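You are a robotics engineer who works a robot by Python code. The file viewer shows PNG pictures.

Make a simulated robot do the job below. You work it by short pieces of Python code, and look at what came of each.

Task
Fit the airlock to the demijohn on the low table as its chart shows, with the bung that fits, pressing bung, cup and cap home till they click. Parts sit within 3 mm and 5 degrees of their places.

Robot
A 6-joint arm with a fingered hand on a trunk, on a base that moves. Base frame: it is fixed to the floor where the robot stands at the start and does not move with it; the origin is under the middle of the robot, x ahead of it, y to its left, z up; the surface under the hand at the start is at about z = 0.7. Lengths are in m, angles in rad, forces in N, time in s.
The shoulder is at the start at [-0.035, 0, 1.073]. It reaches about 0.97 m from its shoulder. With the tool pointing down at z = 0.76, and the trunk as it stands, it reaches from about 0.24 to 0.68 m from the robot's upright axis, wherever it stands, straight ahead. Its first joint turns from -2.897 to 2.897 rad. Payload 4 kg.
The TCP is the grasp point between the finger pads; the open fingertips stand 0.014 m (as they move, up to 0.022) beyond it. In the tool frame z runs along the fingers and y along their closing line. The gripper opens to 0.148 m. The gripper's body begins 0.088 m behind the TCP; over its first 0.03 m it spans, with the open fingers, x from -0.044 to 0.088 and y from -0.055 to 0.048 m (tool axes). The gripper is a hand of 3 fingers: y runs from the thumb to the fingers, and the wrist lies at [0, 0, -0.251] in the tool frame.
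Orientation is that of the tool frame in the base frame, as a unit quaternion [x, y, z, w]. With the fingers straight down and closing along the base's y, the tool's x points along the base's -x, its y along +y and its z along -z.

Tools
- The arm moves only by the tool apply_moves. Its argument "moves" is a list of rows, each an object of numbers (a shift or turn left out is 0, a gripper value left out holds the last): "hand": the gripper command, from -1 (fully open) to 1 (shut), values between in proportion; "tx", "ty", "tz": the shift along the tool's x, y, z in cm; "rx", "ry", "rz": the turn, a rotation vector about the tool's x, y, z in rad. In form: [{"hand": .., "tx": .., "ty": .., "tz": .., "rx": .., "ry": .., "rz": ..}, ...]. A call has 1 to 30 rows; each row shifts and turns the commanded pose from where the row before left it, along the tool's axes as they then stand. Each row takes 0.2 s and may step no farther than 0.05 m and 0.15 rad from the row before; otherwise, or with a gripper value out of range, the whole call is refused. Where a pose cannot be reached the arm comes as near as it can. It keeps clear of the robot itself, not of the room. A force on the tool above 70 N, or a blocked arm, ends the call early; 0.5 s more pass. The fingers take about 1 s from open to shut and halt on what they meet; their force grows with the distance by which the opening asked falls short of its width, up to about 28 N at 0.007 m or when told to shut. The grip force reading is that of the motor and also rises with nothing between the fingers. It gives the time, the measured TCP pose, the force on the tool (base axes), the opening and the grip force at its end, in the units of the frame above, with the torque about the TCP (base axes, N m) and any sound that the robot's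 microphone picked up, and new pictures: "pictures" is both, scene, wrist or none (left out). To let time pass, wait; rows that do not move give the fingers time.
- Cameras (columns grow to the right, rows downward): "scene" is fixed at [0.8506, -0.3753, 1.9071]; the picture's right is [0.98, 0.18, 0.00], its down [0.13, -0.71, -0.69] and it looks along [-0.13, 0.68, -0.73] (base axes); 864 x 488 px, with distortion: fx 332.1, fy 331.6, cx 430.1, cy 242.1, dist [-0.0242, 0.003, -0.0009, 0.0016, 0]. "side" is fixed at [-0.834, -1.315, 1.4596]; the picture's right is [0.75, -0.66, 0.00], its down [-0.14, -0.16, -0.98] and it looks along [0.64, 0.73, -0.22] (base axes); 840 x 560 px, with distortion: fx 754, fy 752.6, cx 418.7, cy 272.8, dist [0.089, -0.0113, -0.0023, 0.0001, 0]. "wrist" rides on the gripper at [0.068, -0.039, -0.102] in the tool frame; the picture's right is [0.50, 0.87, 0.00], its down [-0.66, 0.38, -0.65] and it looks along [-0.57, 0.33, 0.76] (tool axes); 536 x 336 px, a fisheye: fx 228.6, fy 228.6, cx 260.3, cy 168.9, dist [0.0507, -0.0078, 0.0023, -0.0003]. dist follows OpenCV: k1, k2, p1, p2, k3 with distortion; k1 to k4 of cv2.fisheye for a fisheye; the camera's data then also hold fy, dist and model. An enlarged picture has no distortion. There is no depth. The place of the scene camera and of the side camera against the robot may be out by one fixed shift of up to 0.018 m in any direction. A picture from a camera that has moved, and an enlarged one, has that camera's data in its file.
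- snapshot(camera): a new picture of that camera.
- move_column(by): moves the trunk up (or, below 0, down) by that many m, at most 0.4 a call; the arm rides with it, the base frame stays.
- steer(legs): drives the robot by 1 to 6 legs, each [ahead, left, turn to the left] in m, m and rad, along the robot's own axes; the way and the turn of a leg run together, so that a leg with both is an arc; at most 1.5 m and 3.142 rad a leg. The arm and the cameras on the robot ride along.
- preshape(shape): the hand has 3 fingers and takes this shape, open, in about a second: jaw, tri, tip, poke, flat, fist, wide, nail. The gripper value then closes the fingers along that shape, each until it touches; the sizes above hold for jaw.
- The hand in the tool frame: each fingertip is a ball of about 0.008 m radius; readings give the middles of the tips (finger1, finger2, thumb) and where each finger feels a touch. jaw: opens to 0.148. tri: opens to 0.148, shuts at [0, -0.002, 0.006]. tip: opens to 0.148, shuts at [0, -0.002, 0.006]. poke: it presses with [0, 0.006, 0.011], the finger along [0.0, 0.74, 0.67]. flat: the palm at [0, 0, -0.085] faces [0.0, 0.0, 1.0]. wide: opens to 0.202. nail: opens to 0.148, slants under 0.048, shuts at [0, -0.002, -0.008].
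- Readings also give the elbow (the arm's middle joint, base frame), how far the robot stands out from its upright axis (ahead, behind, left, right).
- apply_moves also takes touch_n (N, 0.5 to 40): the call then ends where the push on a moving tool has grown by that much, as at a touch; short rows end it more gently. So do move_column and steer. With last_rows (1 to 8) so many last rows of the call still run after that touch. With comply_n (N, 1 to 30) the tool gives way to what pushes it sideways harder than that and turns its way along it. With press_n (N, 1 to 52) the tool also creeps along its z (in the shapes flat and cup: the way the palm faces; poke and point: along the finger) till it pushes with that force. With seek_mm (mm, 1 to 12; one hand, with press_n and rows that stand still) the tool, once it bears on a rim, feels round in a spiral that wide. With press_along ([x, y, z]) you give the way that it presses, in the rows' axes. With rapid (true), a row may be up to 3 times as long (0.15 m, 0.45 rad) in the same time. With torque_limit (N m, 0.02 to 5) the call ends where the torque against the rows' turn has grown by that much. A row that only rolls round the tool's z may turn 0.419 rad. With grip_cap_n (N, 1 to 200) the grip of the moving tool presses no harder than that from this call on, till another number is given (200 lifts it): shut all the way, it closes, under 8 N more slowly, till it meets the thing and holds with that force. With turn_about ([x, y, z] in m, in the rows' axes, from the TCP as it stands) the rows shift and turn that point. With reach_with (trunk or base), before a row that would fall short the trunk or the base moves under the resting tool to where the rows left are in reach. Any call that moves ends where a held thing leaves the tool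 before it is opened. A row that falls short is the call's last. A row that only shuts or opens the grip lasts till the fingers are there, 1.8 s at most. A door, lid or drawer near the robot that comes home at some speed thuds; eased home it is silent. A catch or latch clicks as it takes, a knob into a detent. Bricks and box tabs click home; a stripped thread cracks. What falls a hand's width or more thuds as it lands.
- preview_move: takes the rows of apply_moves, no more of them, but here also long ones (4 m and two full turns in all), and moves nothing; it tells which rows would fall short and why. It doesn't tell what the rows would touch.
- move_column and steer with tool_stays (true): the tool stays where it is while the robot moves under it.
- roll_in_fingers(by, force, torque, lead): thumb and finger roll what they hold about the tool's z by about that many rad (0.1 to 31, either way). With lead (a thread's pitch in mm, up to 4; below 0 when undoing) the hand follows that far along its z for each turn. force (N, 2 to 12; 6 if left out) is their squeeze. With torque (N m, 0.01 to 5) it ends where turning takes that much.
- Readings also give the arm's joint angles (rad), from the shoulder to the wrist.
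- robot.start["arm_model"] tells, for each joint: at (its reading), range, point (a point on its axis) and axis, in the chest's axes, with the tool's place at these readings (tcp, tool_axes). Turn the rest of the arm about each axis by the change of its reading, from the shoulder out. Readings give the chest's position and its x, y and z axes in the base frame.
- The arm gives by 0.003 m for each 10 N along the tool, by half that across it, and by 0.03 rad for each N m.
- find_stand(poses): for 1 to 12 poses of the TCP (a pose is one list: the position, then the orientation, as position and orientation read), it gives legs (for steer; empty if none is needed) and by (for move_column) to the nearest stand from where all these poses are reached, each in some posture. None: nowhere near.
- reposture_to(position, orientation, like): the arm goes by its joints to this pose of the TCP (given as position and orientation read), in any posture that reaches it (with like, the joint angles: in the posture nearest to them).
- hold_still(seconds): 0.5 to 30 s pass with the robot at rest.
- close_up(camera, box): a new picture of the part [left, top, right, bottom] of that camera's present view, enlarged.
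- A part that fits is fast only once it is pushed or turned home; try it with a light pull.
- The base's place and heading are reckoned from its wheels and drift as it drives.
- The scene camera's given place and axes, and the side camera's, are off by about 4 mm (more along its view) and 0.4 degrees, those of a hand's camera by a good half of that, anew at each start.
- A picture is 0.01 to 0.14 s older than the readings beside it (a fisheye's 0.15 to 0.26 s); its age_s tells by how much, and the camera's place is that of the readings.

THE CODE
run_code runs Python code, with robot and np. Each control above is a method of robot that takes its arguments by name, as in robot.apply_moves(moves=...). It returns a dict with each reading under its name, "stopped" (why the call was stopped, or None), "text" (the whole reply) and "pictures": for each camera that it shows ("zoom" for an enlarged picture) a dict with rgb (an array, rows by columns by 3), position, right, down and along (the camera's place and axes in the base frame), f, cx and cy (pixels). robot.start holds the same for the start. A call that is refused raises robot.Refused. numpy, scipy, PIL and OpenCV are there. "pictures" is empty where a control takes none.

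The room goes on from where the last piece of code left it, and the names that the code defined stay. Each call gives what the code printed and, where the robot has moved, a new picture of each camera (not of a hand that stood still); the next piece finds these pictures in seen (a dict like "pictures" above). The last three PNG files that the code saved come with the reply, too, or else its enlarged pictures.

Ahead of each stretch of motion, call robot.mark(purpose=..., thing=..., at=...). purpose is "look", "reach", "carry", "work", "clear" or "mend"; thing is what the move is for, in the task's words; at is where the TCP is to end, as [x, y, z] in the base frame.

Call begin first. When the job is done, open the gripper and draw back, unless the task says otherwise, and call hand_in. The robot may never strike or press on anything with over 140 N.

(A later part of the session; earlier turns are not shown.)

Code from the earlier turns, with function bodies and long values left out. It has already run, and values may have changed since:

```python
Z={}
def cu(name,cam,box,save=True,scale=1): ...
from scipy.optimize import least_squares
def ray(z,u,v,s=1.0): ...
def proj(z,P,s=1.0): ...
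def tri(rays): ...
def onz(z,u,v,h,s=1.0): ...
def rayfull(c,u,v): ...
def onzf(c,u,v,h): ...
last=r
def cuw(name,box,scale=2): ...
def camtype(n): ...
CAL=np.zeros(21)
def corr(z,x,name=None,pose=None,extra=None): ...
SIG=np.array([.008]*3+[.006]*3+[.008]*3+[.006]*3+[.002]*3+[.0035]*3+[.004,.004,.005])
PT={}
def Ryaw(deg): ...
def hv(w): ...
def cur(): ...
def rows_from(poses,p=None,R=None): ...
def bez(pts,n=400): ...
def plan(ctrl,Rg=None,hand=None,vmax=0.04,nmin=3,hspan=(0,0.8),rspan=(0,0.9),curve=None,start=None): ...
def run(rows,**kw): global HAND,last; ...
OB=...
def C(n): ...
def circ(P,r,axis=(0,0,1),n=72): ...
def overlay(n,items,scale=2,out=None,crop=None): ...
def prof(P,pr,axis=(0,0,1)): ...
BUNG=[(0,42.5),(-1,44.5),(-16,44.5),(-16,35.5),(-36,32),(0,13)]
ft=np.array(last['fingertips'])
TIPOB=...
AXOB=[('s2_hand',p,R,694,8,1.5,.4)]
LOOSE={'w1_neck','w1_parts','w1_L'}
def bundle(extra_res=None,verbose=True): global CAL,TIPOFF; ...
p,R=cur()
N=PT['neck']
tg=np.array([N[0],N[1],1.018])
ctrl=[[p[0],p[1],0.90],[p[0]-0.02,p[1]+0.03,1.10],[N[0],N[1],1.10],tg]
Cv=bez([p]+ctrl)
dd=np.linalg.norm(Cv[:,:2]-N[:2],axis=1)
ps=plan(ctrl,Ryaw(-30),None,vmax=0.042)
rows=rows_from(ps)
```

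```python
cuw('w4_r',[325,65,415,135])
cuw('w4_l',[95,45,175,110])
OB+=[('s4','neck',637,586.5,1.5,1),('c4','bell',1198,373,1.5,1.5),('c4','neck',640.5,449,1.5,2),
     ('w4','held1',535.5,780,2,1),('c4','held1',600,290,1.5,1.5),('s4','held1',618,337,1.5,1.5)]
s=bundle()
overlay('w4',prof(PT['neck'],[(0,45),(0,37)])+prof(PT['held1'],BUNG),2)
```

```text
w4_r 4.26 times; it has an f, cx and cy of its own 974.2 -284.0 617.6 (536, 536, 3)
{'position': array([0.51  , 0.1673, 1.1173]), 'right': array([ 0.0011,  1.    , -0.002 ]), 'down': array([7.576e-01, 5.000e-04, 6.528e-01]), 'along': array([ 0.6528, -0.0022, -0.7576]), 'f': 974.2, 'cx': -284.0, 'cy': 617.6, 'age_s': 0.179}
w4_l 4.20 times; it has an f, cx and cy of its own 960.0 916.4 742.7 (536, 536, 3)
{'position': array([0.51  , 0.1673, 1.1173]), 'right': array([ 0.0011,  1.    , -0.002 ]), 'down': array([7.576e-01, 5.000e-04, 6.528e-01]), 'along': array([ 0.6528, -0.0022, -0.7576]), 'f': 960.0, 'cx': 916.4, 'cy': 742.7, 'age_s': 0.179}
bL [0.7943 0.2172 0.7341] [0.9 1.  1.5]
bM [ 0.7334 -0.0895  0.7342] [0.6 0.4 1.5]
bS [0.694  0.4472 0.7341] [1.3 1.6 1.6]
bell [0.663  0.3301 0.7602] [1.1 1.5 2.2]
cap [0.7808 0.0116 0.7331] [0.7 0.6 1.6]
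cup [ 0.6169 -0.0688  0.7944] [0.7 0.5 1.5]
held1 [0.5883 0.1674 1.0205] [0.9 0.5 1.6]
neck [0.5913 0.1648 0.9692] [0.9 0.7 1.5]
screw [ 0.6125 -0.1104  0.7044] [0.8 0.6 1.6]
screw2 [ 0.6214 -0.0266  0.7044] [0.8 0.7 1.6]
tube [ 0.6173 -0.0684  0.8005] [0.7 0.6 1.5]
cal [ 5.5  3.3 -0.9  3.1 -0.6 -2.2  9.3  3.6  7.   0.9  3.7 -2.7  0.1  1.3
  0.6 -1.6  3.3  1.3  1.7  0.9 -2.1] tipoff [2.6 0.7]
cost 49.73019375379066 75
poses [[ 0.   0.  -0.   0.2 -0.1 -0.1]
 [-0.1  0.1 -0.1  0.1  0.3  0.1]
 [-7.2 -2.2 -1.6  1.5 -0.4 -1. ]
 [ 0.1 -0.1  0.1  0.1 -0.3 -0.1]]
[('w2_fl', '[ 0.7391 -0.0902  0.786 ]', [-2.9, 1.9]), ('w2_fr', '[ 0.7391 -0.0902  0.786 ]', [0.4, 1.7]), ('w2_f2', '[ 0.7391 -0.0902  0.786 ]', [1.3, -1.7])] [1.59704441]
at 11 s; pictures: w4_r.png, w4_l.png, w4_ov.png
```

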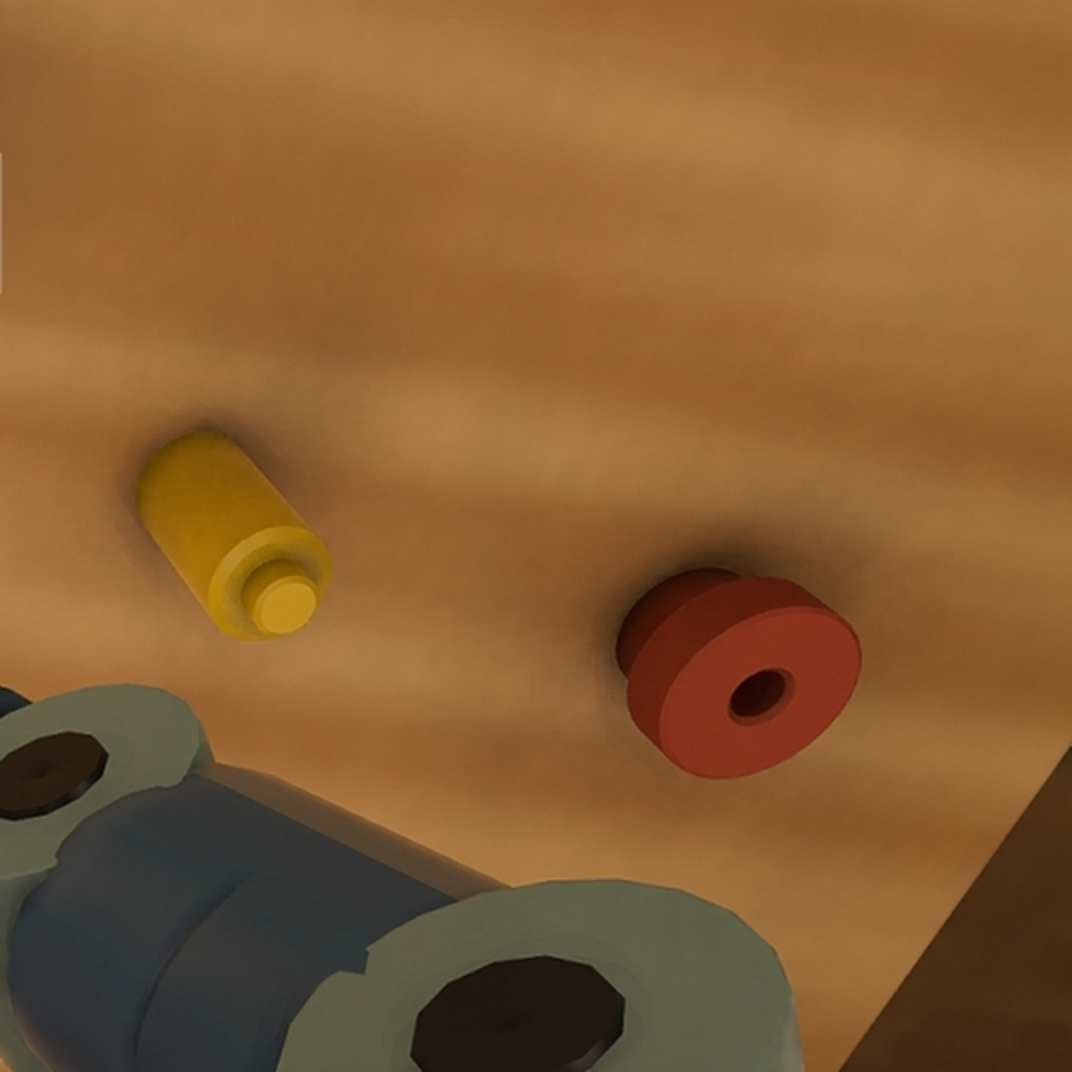

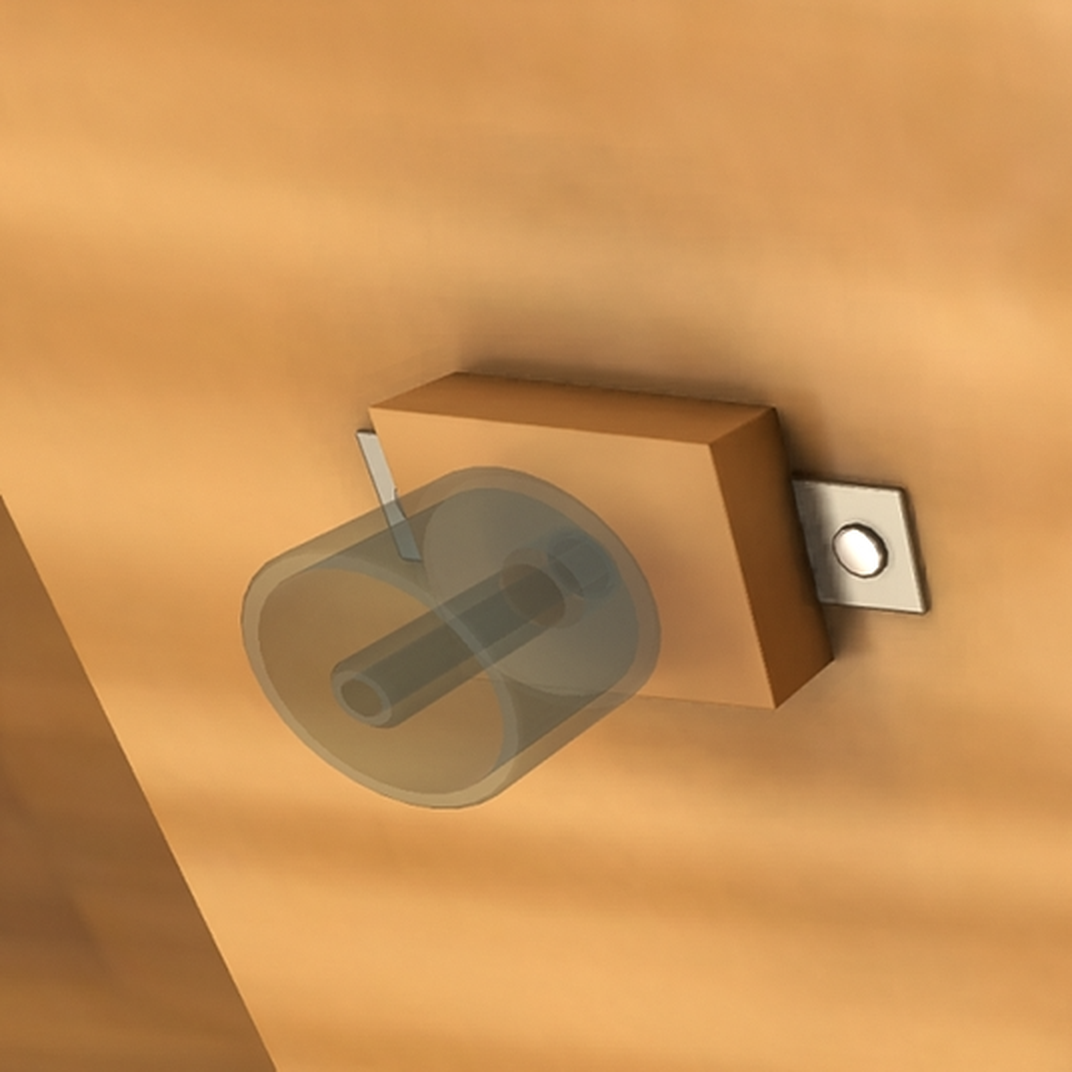

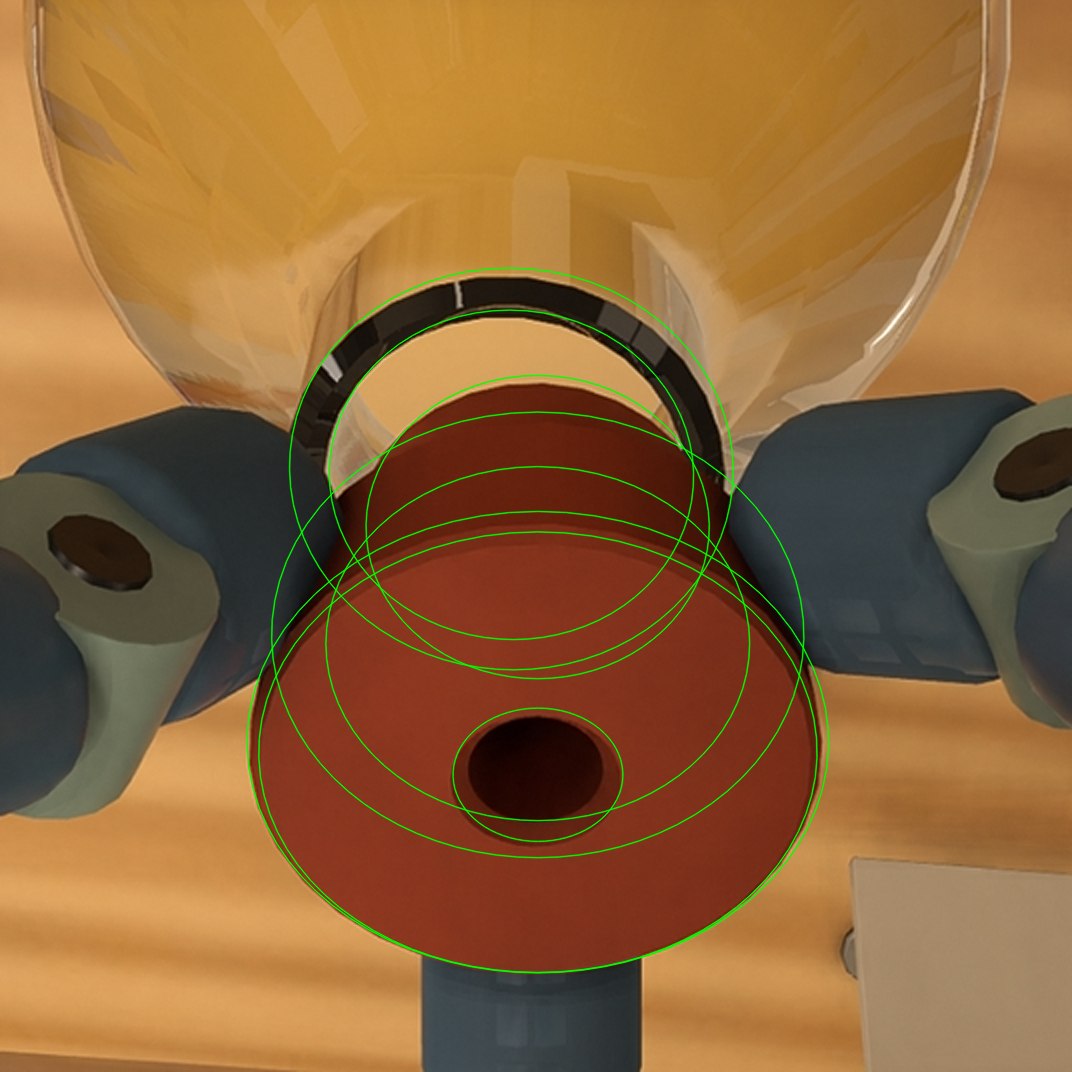

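```python
OB+=[('w4_r','bell',287,606,2,1),('w4_r','bS',761,697,2,1),('w4_l','tube',362,697,2,1.5),('w4_l','screw2',860,550,2,1.5)]
s=bundle(verbose=False)
d=PT['neck']-PT['held1']; print(d, PT['neck'],PT['cup'],PT['bell'])
def rel(steps,R=None,**extra):
    R=R or Ryaw(YAW); rows=[]
    for st in steps:
        t=R.inv().apply(st)*100; rows.append(dict(tx=float(t[0]),ty=float(t[1]),tz=float(t[2]),**extra))
    return rows
YAW=-30
steps=[[d[0]*.4,d[1]*.4,-.002],[d[0]*.4,d[1]*.4,-.004],[d[0]*.2,d[1]*.2,-.004]]+[[0,0,-.0045]]*5+[[0,0,-.002]]*2
robot.mark(purpose='carry',thing='bung that fits',at=[PT['neck'][0],PT['neck'][1],0.981])
run(rel(steps),touch_n=6)
cu('s5','side',[405,245,495,305],scale=1.5)
```

```text
[ 0.00295377 -0.00264499 -0.05138003] [0.5911449  0.16477623 0.96935055] [ 0.61687536 -0.06887255  0.79448645] [0.66275666 0.33018486 0.76023721]
clock: 13.1
position: [0.5922, 0.1644, 0.981]
orientation: [0.259, 0.966, -0.001, 0.0]
force: [-1.2, 1.3, 2.8]
moment: [0.02, 0.01, 0.02]
grip_width: 0.0392
gripper_force: 28.9
shape: jaw
fingertips: [[0.023, 0.0136, 0.0049], [-0.0222, 0.0137, 0.0052], [0.0002, -0.0252, 0.0054]]
touch: [[0.0195, 0.0115, 0.005], [-0.0194, 0.0112, 0.0048], [0.0003, -0.0208, 0.0049]]
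joint angles: [-0.227, 0.176, 0.0, 1.885, -0.049, 0.916, -0.794]
elbow: [0.3053, 0.0936, 1.4108]
joints allow a turn about the tool's z of: [3.665, -2.094]
trunk travel left (down, up): [-0.225, 0.092]
robot x, y, heading: [0.1785, 0.0728, 0.005]
stands out: [0.48, 0.302, 0.347, 0.26]
chest position: [0.1142, 0.0709, 1.0765]
chest axes: [[0.9857, -0.0021, -0.1684], [0.0021, 1.0, 0.0], [0.1684, -0.0003, 0.9857]]
tilt/yaw deg [ -0.12   0.   -30.02]
s5 9.34 times; it has an f, cx and cy of its own 7043.6 127.9 261.2 (564, 840, 3)
at 13 s; pictures: scene, wrist, side, s5.png
```

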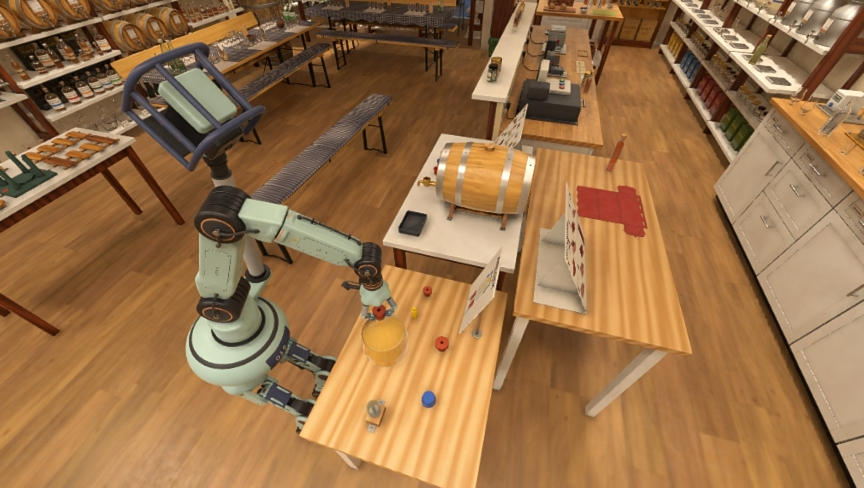

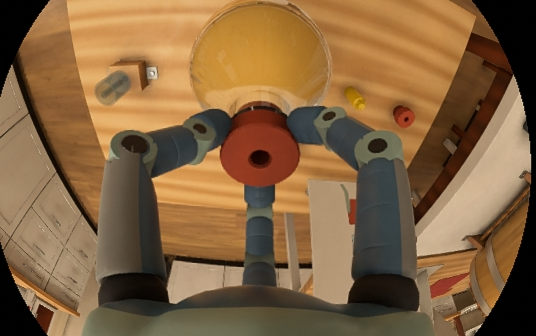

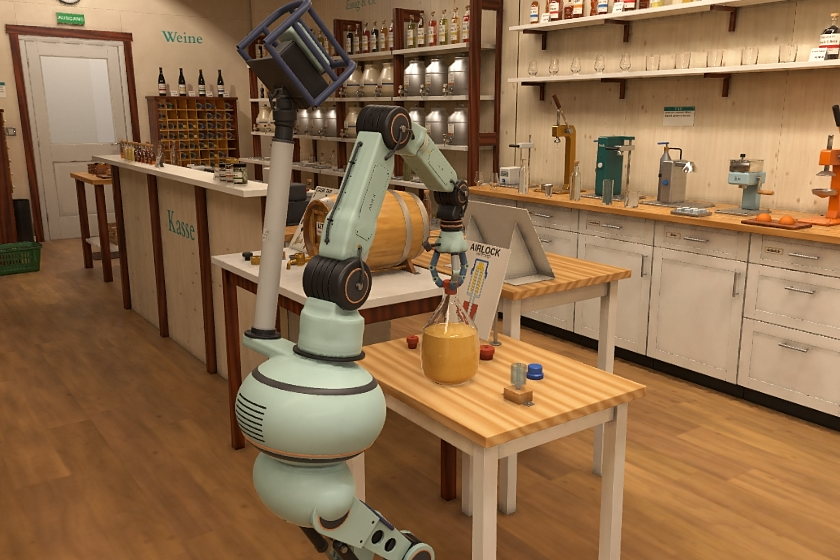

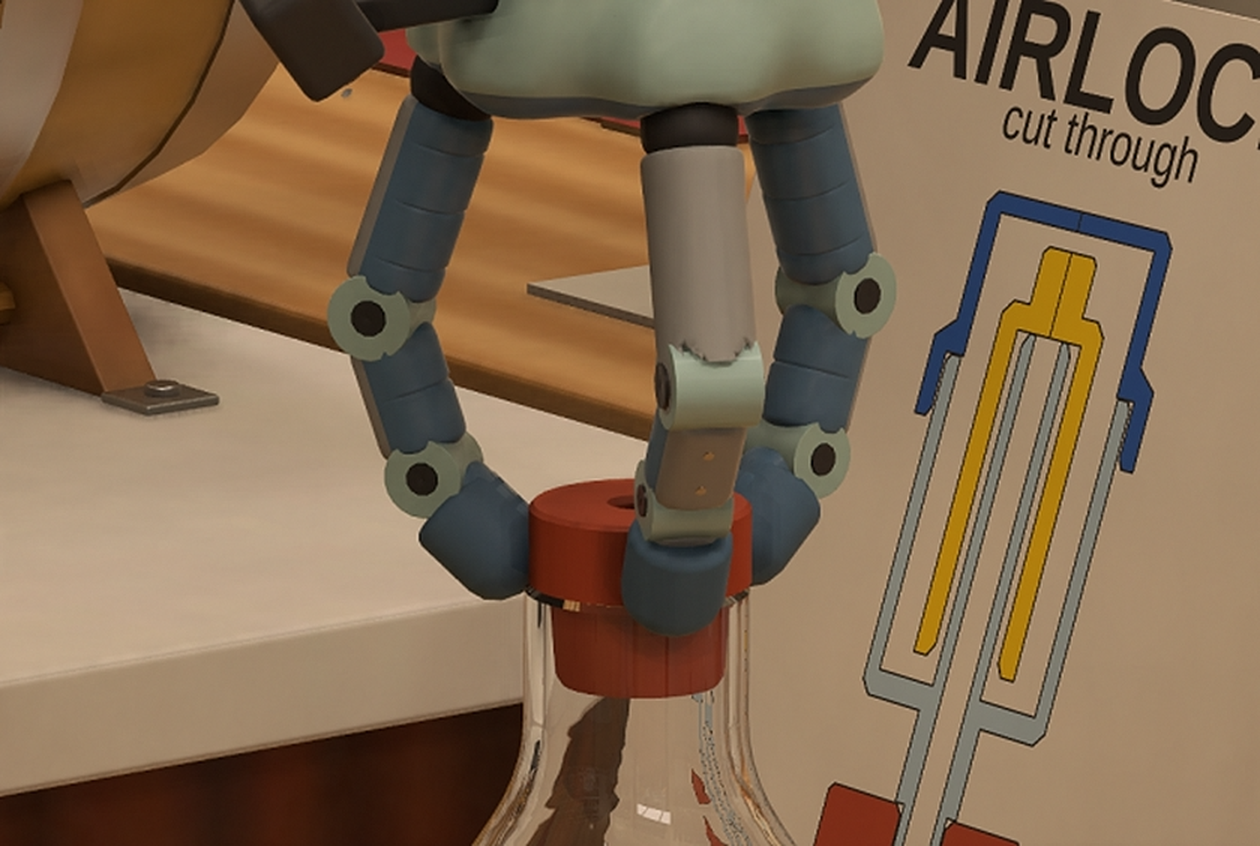

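```python
robot.mark(purpose='work',thing='bung: press home',at=[0.5916,0.1648,0.978])
run(rel([[-.0004,.0004,0]]+[[0,0,0]]*4),press_n=18)
cu('s6','side',[405,245,495,305],scale=1.5)
```

```text
clock: 14.3
position: [0.5919, 0.1654, 0.9796]
orientation: [0.261, 0.965, 0.0, 0.001]
force: [-4.1, 0.0, 17.4]
mean force: [-3.17, -0.34, 14.64]
moment: [0.02, 0.06, -0.01]
grip_width: 0.0393
gripper_force: 27.8
shape: jaw
fingertips: [[0.023, 0.0136, 0.0049], [-0.0217, 0.0135, 0.0051], [0.0002, -0.0252, 0.0054]]
touch: [[0.0192, 0.0101, 0.005], [-0.0188, 0.0108, 0.0046], [-0.0003, -0.0211, 0.0056]]
joint angles: [-0.227, 0.182, 0.0, 1.887, -0.049, 0.909, -0.792]
elbow: [0.3073, 0.0951, 1.4131]
joints allow a turn about the tool's z of: [3.665, -2.094]
trunk travel left (down, up): [-0.225, 0.092]
robot x, y, heading: [0.1785, 0.0728, 0.005]
stands out: [0.479, 0.303, 0.347, 0.26]
chest position: [0.1127, 0.0709, 1.0773]
chest axes: [[0.9859, -0.002, -0.1673], [0.0021, 1.0, 0.0002], [0.1673, -0.0006, 0.9859]]
heard: snap
tilt/yaw deg [  0.    -0.12 -30.27]
s6 9.34 times; it has an f, cx and cy of its own 7043.6 127.9 261.2 (564, 840, 3)
at 14 s; pictures: scene, wrist, side, s6.png
```

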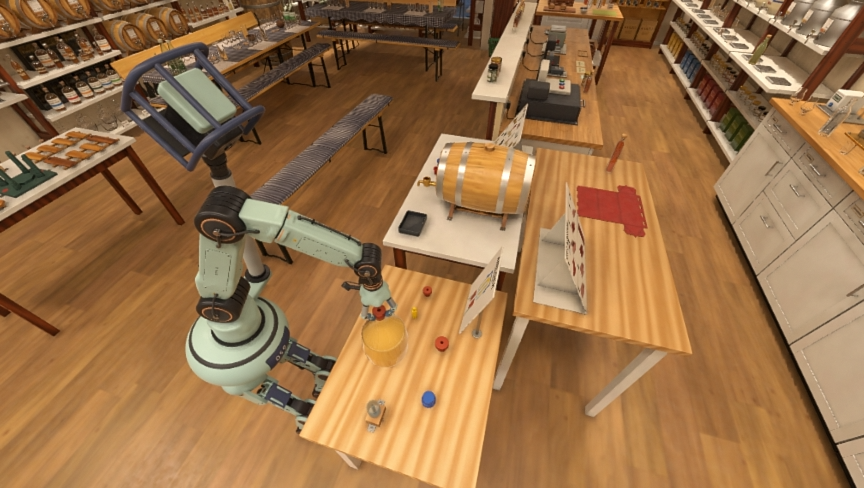

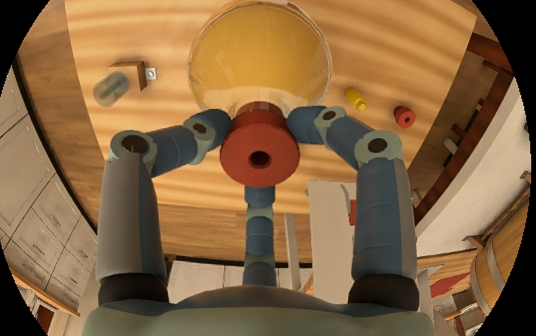

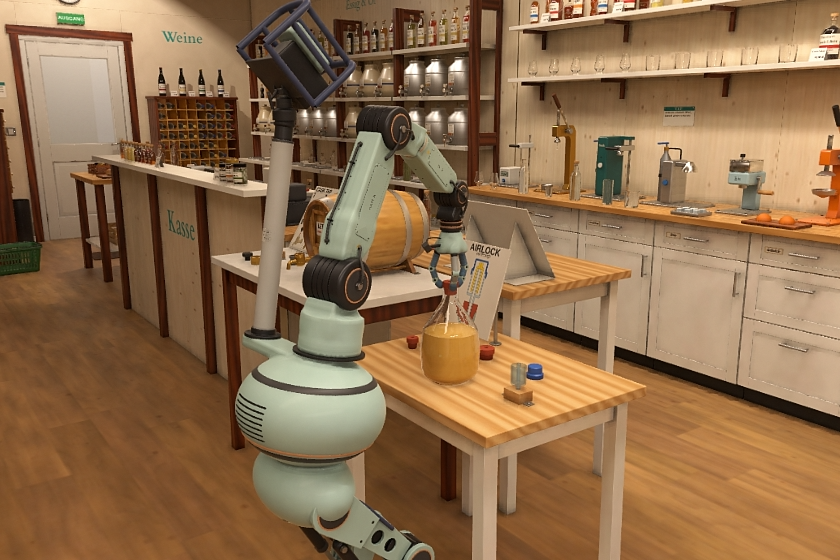

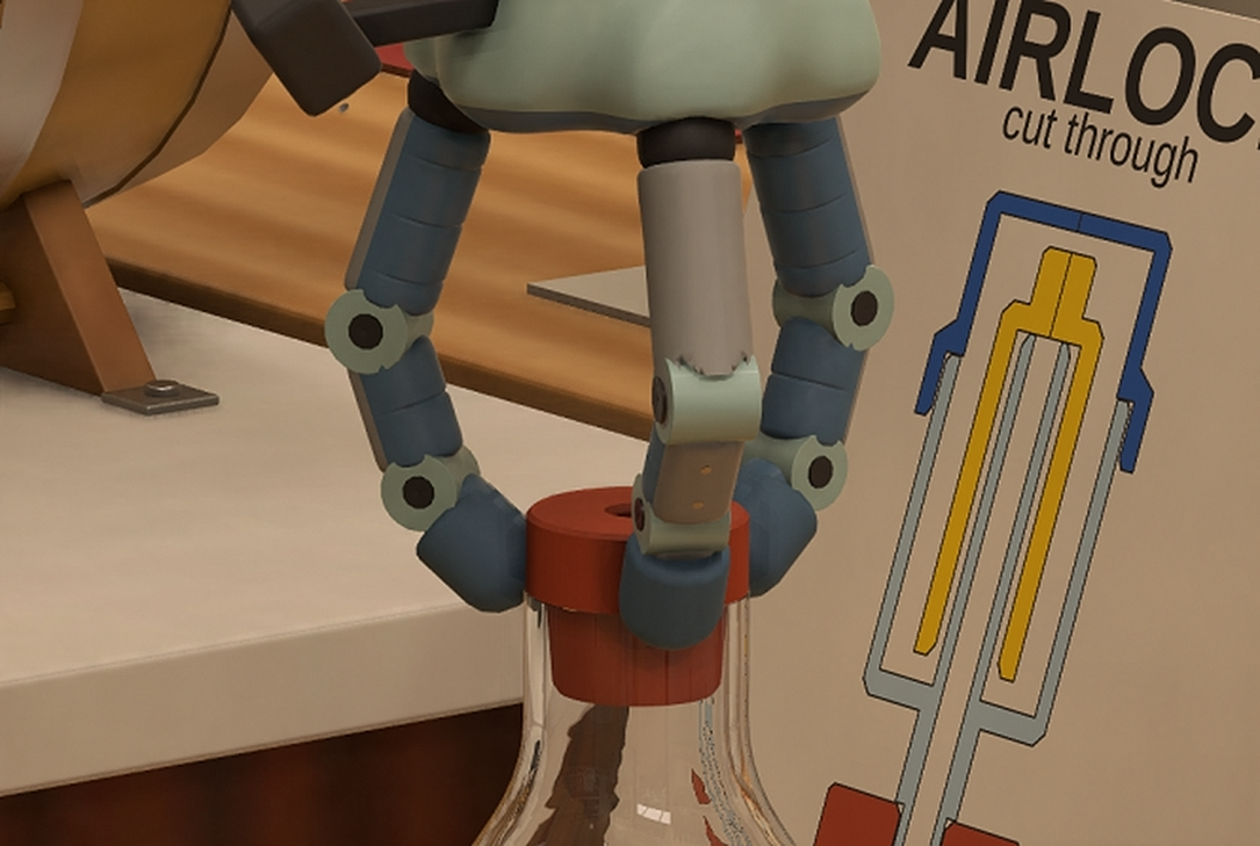

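```python
robot.mark(purpose='work',thing='bung: light pull',at=[0.5916,0.165,0.982])
def light_pull(first=0.002,target=-3.0,stiff=2800.):
    global last
    f0=last['force'][2]
    last=robot.apply_moves(moves=rel([[0,0,first]])); f=last['force'][2]
    print('eased',first,last['position'],last['force'],last.get('heard'))
    k=(f0-f)/first; print('stiffness',k)
    if f>target+1:
        dz=min((f-target)/max(k,stiff),0.007)
        run(rel([[0,0,dz/2],[0,0,dz/2],[0,0,0],[0,0,0]])); print('dz',dz)
light_pull()
cu('s7','side',[405,245,495,305],scale=1.5)
```

```text
eased 0.002 [0.5919, 0.1655, 0.9799] [-2.8, -0.3, 10.9] None
stiffness 3249.999999999999
clock: 15.6
position: [0.5916, 0.1663, 0.9803]
orientation: [0.261, 0.965, -0.001, -0.001]
force: [-3.2, 0.4, 3.5]
mean force: [-2.84, -0.24, 3.49]
moment: [0.02, 0.04, -0.06]
grip_width: 0.0392
gripper_force: 28.4
shape: jaw
fingertips: [[0.023, 0.0136, 0.0049], [-0.0217, 0.0132, 0.0056], [0.0003, -0.0257, 0.0055]]
touch: [[0.0185, 0.0094, 0.0046], [-0.0191, 0.011, 0.005], [0.0003, -0.0214, 0.0046]]
joint angles: [-0.229, 0.18, 0.0, 1.885, -0.049, 0.915, -0.791]
elbow: [0.3052, 0.093, 1.4109]
joints allow a turn about the tool's z of: [3.665, -2.094]
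trunk travel left (down, up): [-0.225, 0.092]
robot x, y, heading: [0.1785, 0.0728, 0.005]
stands out: [0.479, 0.303, 0.347, 0.26]
chest position: [0.1131, 0.0691, 1.0786]
chest axes: [[0.9858, -0.002, -0.1681], [0.0021, 1.0, 0.0001], [0.1681, -0.0004, 0.9858]]
tilt/yaw deg [ -0.12   0.12 -30.27]
dz 0.004276923076923078
s7 9.34 times; it has an f, cx and cy of its own 7043.6 127.9 261.2 (564, 840, 3)
at 16 s; pictures: scene, wrist, side, s7.png
```

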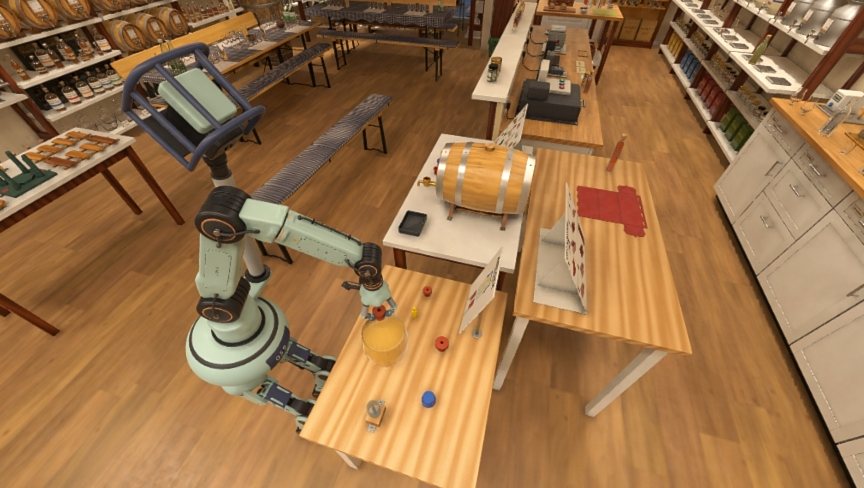

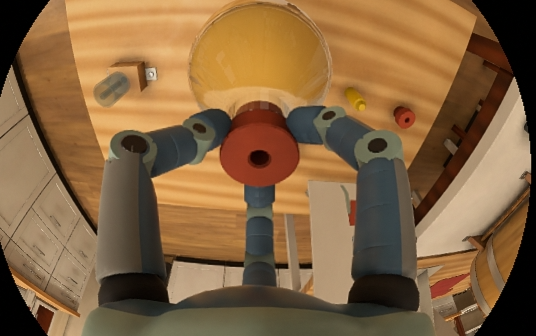

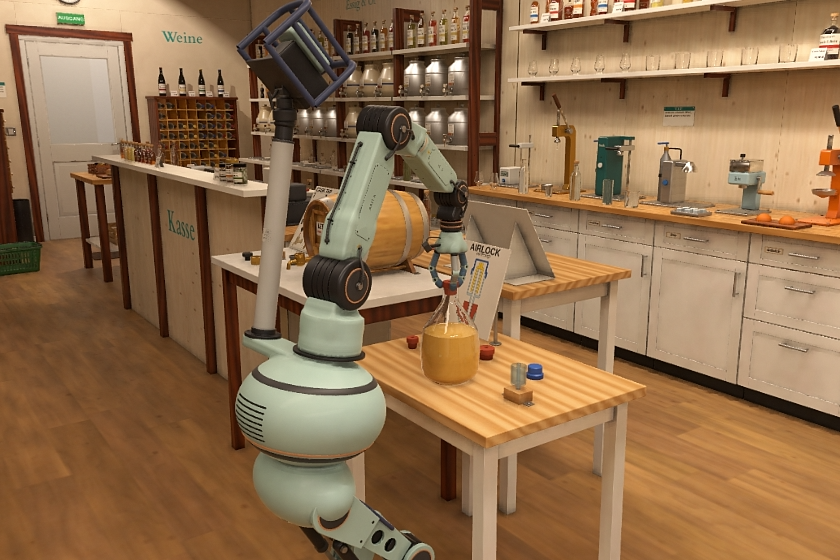

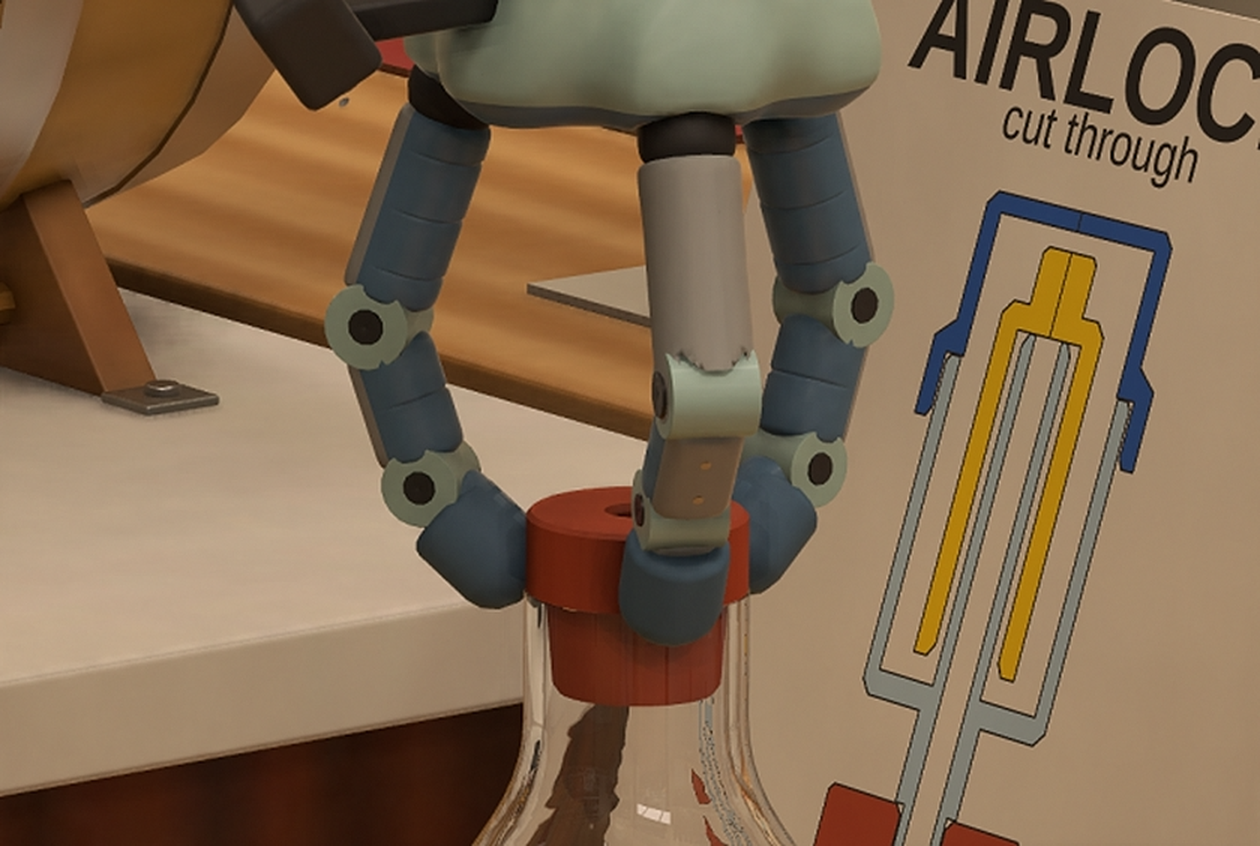

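```python
run(rel([[-.0004,0,0.002],[-.0004,0,0.002],[0,0,0],[0,0,0]]))
cu('s8','side',[405,245,495,305],scale=1.5)
```

```text
clock: 16.5
position: [0.5915, 0.1662, 0.9808]
orientation: [0.26, 0.966, -0.001, -0.001]
force: [-1.6, 0.0, -4.7]
mean force: [-1.63, 0.6, -4.68]
moment: [0.03, -0.01, -0.07]
grip_width: 0.0388
gripper_force: 27.8
shape: jaw
fingertips: [[0.023, 0.0136, 0.0049], [-0.0229, 0.0138, 0.0054], [0.0005, -0.0246, 0.0054]]
touch: [[0.0182, 0.0096, 0.0046], [-0.0188, 0.0106, 0.0044], [-0.0002, -0.0208, 0.0055]]
joint angles: [-0.229, 0.176, 0.0, 1.887, -0.049, 0.915, -0.792]
elbow: [0.3062, 0.0912, 1.4147]
joints allow a turn about the tool's z of: [3.665, -2.094]
trunk travel left (down, up): [-0.225, 0.092]
robot x, y, heading: [0.1785, 0.0728, 0.005]
stands out: [0.479, 0.302, 0.347, 0.26]
chest position: [0.1153, 0.0706, 1.0782]
chest axes: [[0.9857, -0.0021, -0.1687], [0.0021, 1.0, -0.0001], [0.1687, -0.0003, 0.9857]]
tilt/yaw deg [ -0.12   0.12 -30.13]
s8 9.34 times; it has an f, cx and cy of its own 7043.6 127.9 261.2 (564, 840, 3)
at 17 s; pictures: scene, wrist, side, s8.png
```

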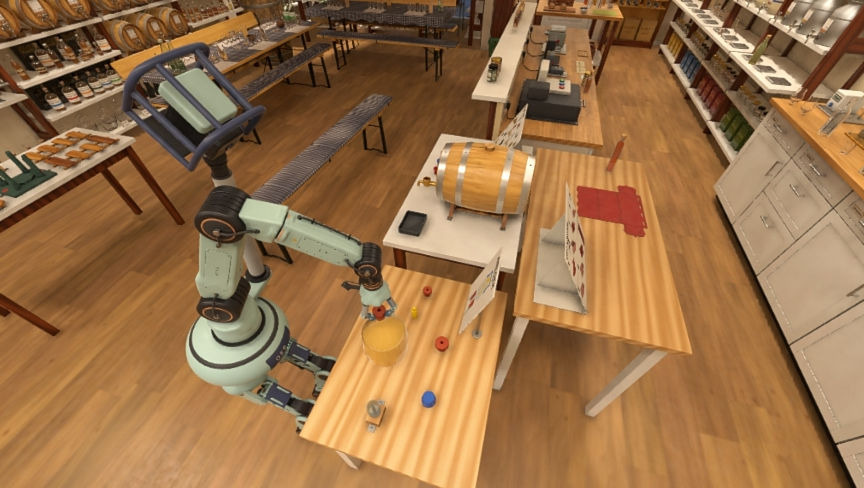

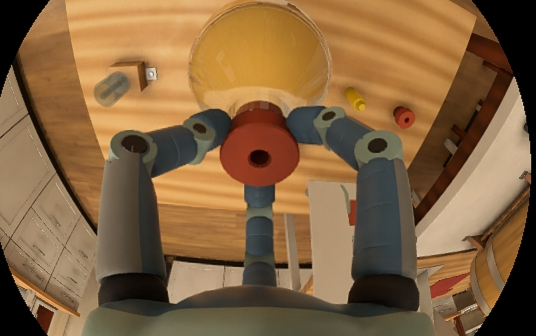

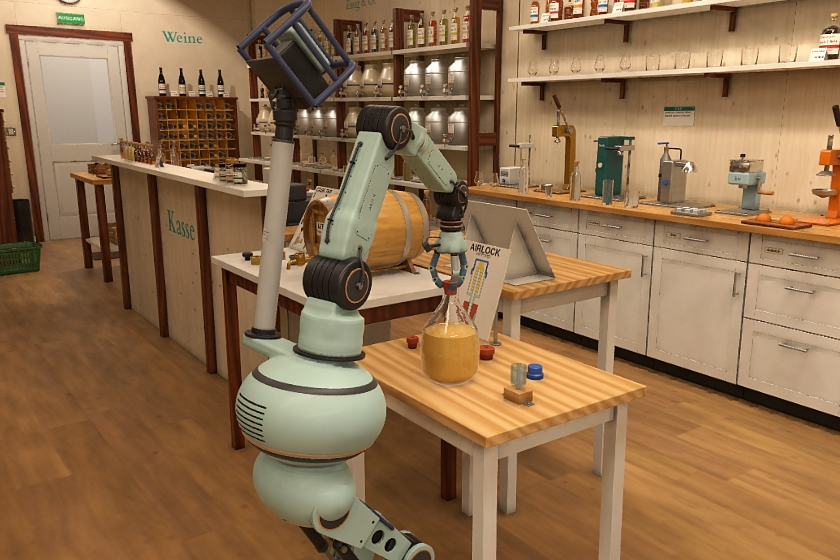

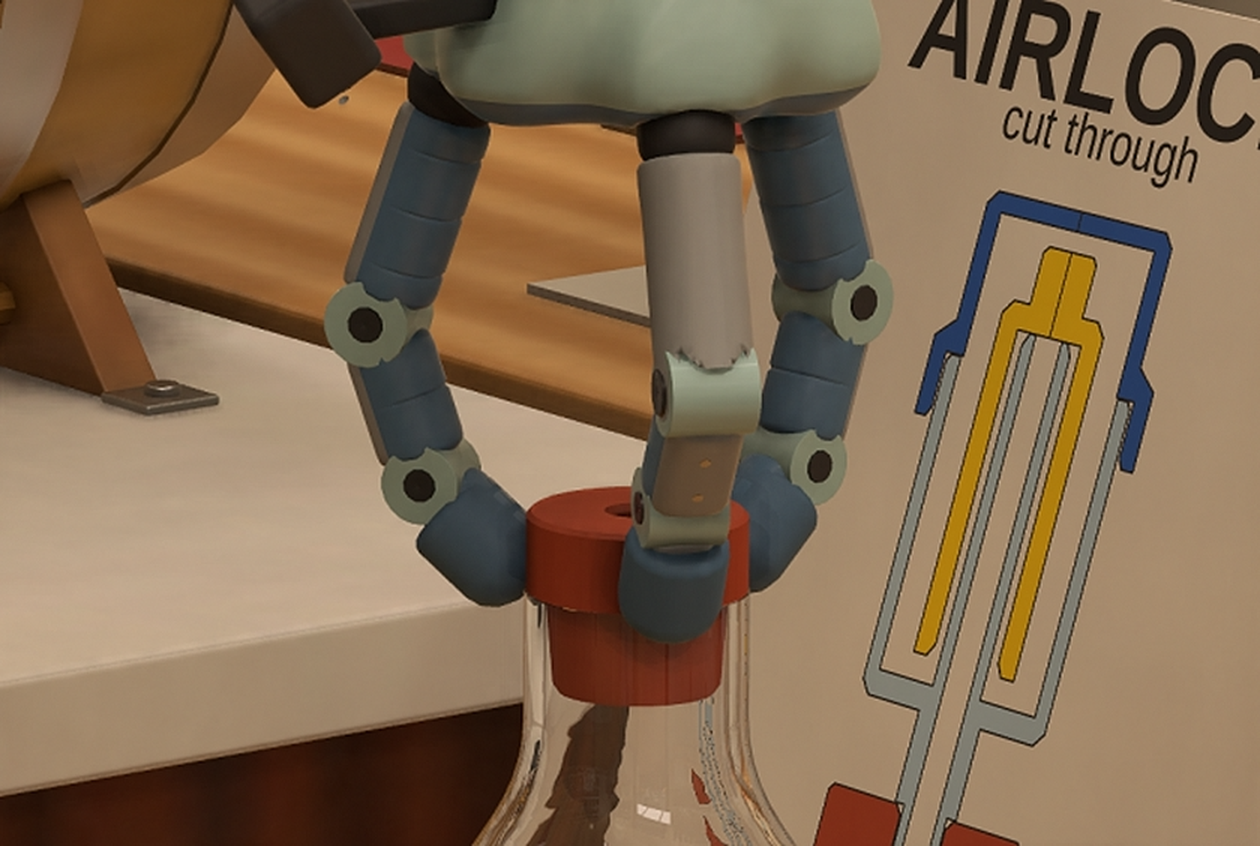

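```python
p,R=cur(); K=PT['cup']
robot.mark(purpose='clear',thing='bung',at=[p[0],p[1],1.02])
tg=np.array([K[0],K[1],0.828])
p0=p+np.array([-.0005,0,0.002])  # commanded pose stands about 2 mm above under the pull
ctrl=[[p0[0],p0[1],1.07],[p0[0],p0[1]-0.03,1.08],[K[0],K[1],1.06],[K[0],K[1],0.93],tg]
Cv=bez([p0]+ctrl); dd=np.linalg.norm(Cv[:,:2]-PT['neck'][:2],axis=1)
for i in range(0,400,25): print(Cv[i].round(3),dd[i].round(3))
last=robot.apply_moves(moves=[dict(hand=hv(0.075))]); HAND=hv(0.075); print(last['position'],last['force'],last['grip_width'],last['stopped'])
robot.mark(purpose='reach',thing='cup',at=[K[0],K[1],0.772])
ps=plan(ctrl,Ryaw(-30),None,vmax=0.042)
rows=rows_from(ps,R=Ryaw(-30),p=cur()[0]); print(len(rows))
run(rows); print('target',tg)
cuw('w9',[205,50,315,160])
cu('s9','side',[470,325,575,410],scale=1.5)
cu('s9n','side',[405,245,495,305],scale=1.5)
cu('c9n','scene',[345,285,415,330],save=False)
```

```text
[0.591 0.166 0.983] 0.001
[0.591 0.165 1.007] 0.0
[0.591 0.159 1.026] 0.006
[0.592 0.149 1.04 ] 0.016
[0.594 0.134 1.049] 0.031
[0.596 0.114 1.053] 0.051
[0.598 0.091 1.053] 0.074
[0.601 0.065 1.047] 0.1
[0.604 0.039 1.038] 0.127
[0.607 0.013 1.023] 0.153
[ 0.61  -0.011  1.004] 0.177
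[ 0.612 -0.031  0.981] 0.197
[ 0.614 -0.048  0.955] 0.214
[ 0.616 -0.059  0.925] 0.225
[ 0.616 -0.066  0.893] 0.232
[ 0.617 -0.068  0.859] 0.235
[0.5915, 0.1662, 0.9808] [0.1, -0.1, 0.3] 0.0752 None
14
clock: 21.2
position: [0.6178, -0.0695, 0.8291]
orientation: [0.26, 0.966, -0.001, -0.001]
force: [0.3, 0.6, 0.3]
moment: [0.01, 0.02, 0.02]
grip_width: 0.0752
gripper_force: 0.0
shape: jaw
fingertips: [[0.0397, 0.0217, 0.006], [-0.0395, 0.0229, 0.0054], [0.0005, -0.0449, 0.005]]
joint angles: [0.288, 0.513, 0.0, 1.85, 0.082, 0.616, -1.4]
elbow: [0.4022, 0.0056, 1.3396]
joints allow a turn about the tool's z of: [4.363, -1.571]
trunk travel left (down, up): [-0.225, 0.092]
robot x, y, heading: [0.1785, 0.0728, 0.005]
stands out: [0.516, 0.302, 0.347, 0.26]
chest position: [0.1153, 0.0705, 1.0782]
chest axes: [[0.9857, -0.002, -0.1687], [0.0021, 1.0, 0.0001], [0.1687, -0.0004, 0.9857]]
tilt/yaw deg [ -0.12   0.12 -30.13]
target [ 0.61687536 -0.06887255  0.828     ]
w9 4.38 times; it has an f, cx and cy of its own 1000.8 269.5 574.9 (536, 536, 3)
{'position': array([ 0.5391, -0.069 ,  0.9315]), 'right': array([ 8.0e-04,  1.0e+00, -1.7e-03]), 'down': array([7.574e-01, 5.000e-04, 6.528e-01]), 'along': array([ 0.6528, -0.0017, -0.7574]), 'f': 1000.8, 'cx': 269.5, 'cy': 574.9, 'age_s': 0.204}
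s9 6.63 times; it has an f, cx and cy of its own 5002.2 -266.2 -346.0 (564, 840, 3)
s9n 9.34 times; it has an f, cx and cy of its own 7043.6 127.9 261.2 (564, 840, 3)
c9n 10.70 times; it has an f, cx and cy of its own 3555.1 970.7 -460.7 (486, 864, 3)
at 21 s; pictures: scene, wrist, side, w9.png, s9.png, s9n.png
```

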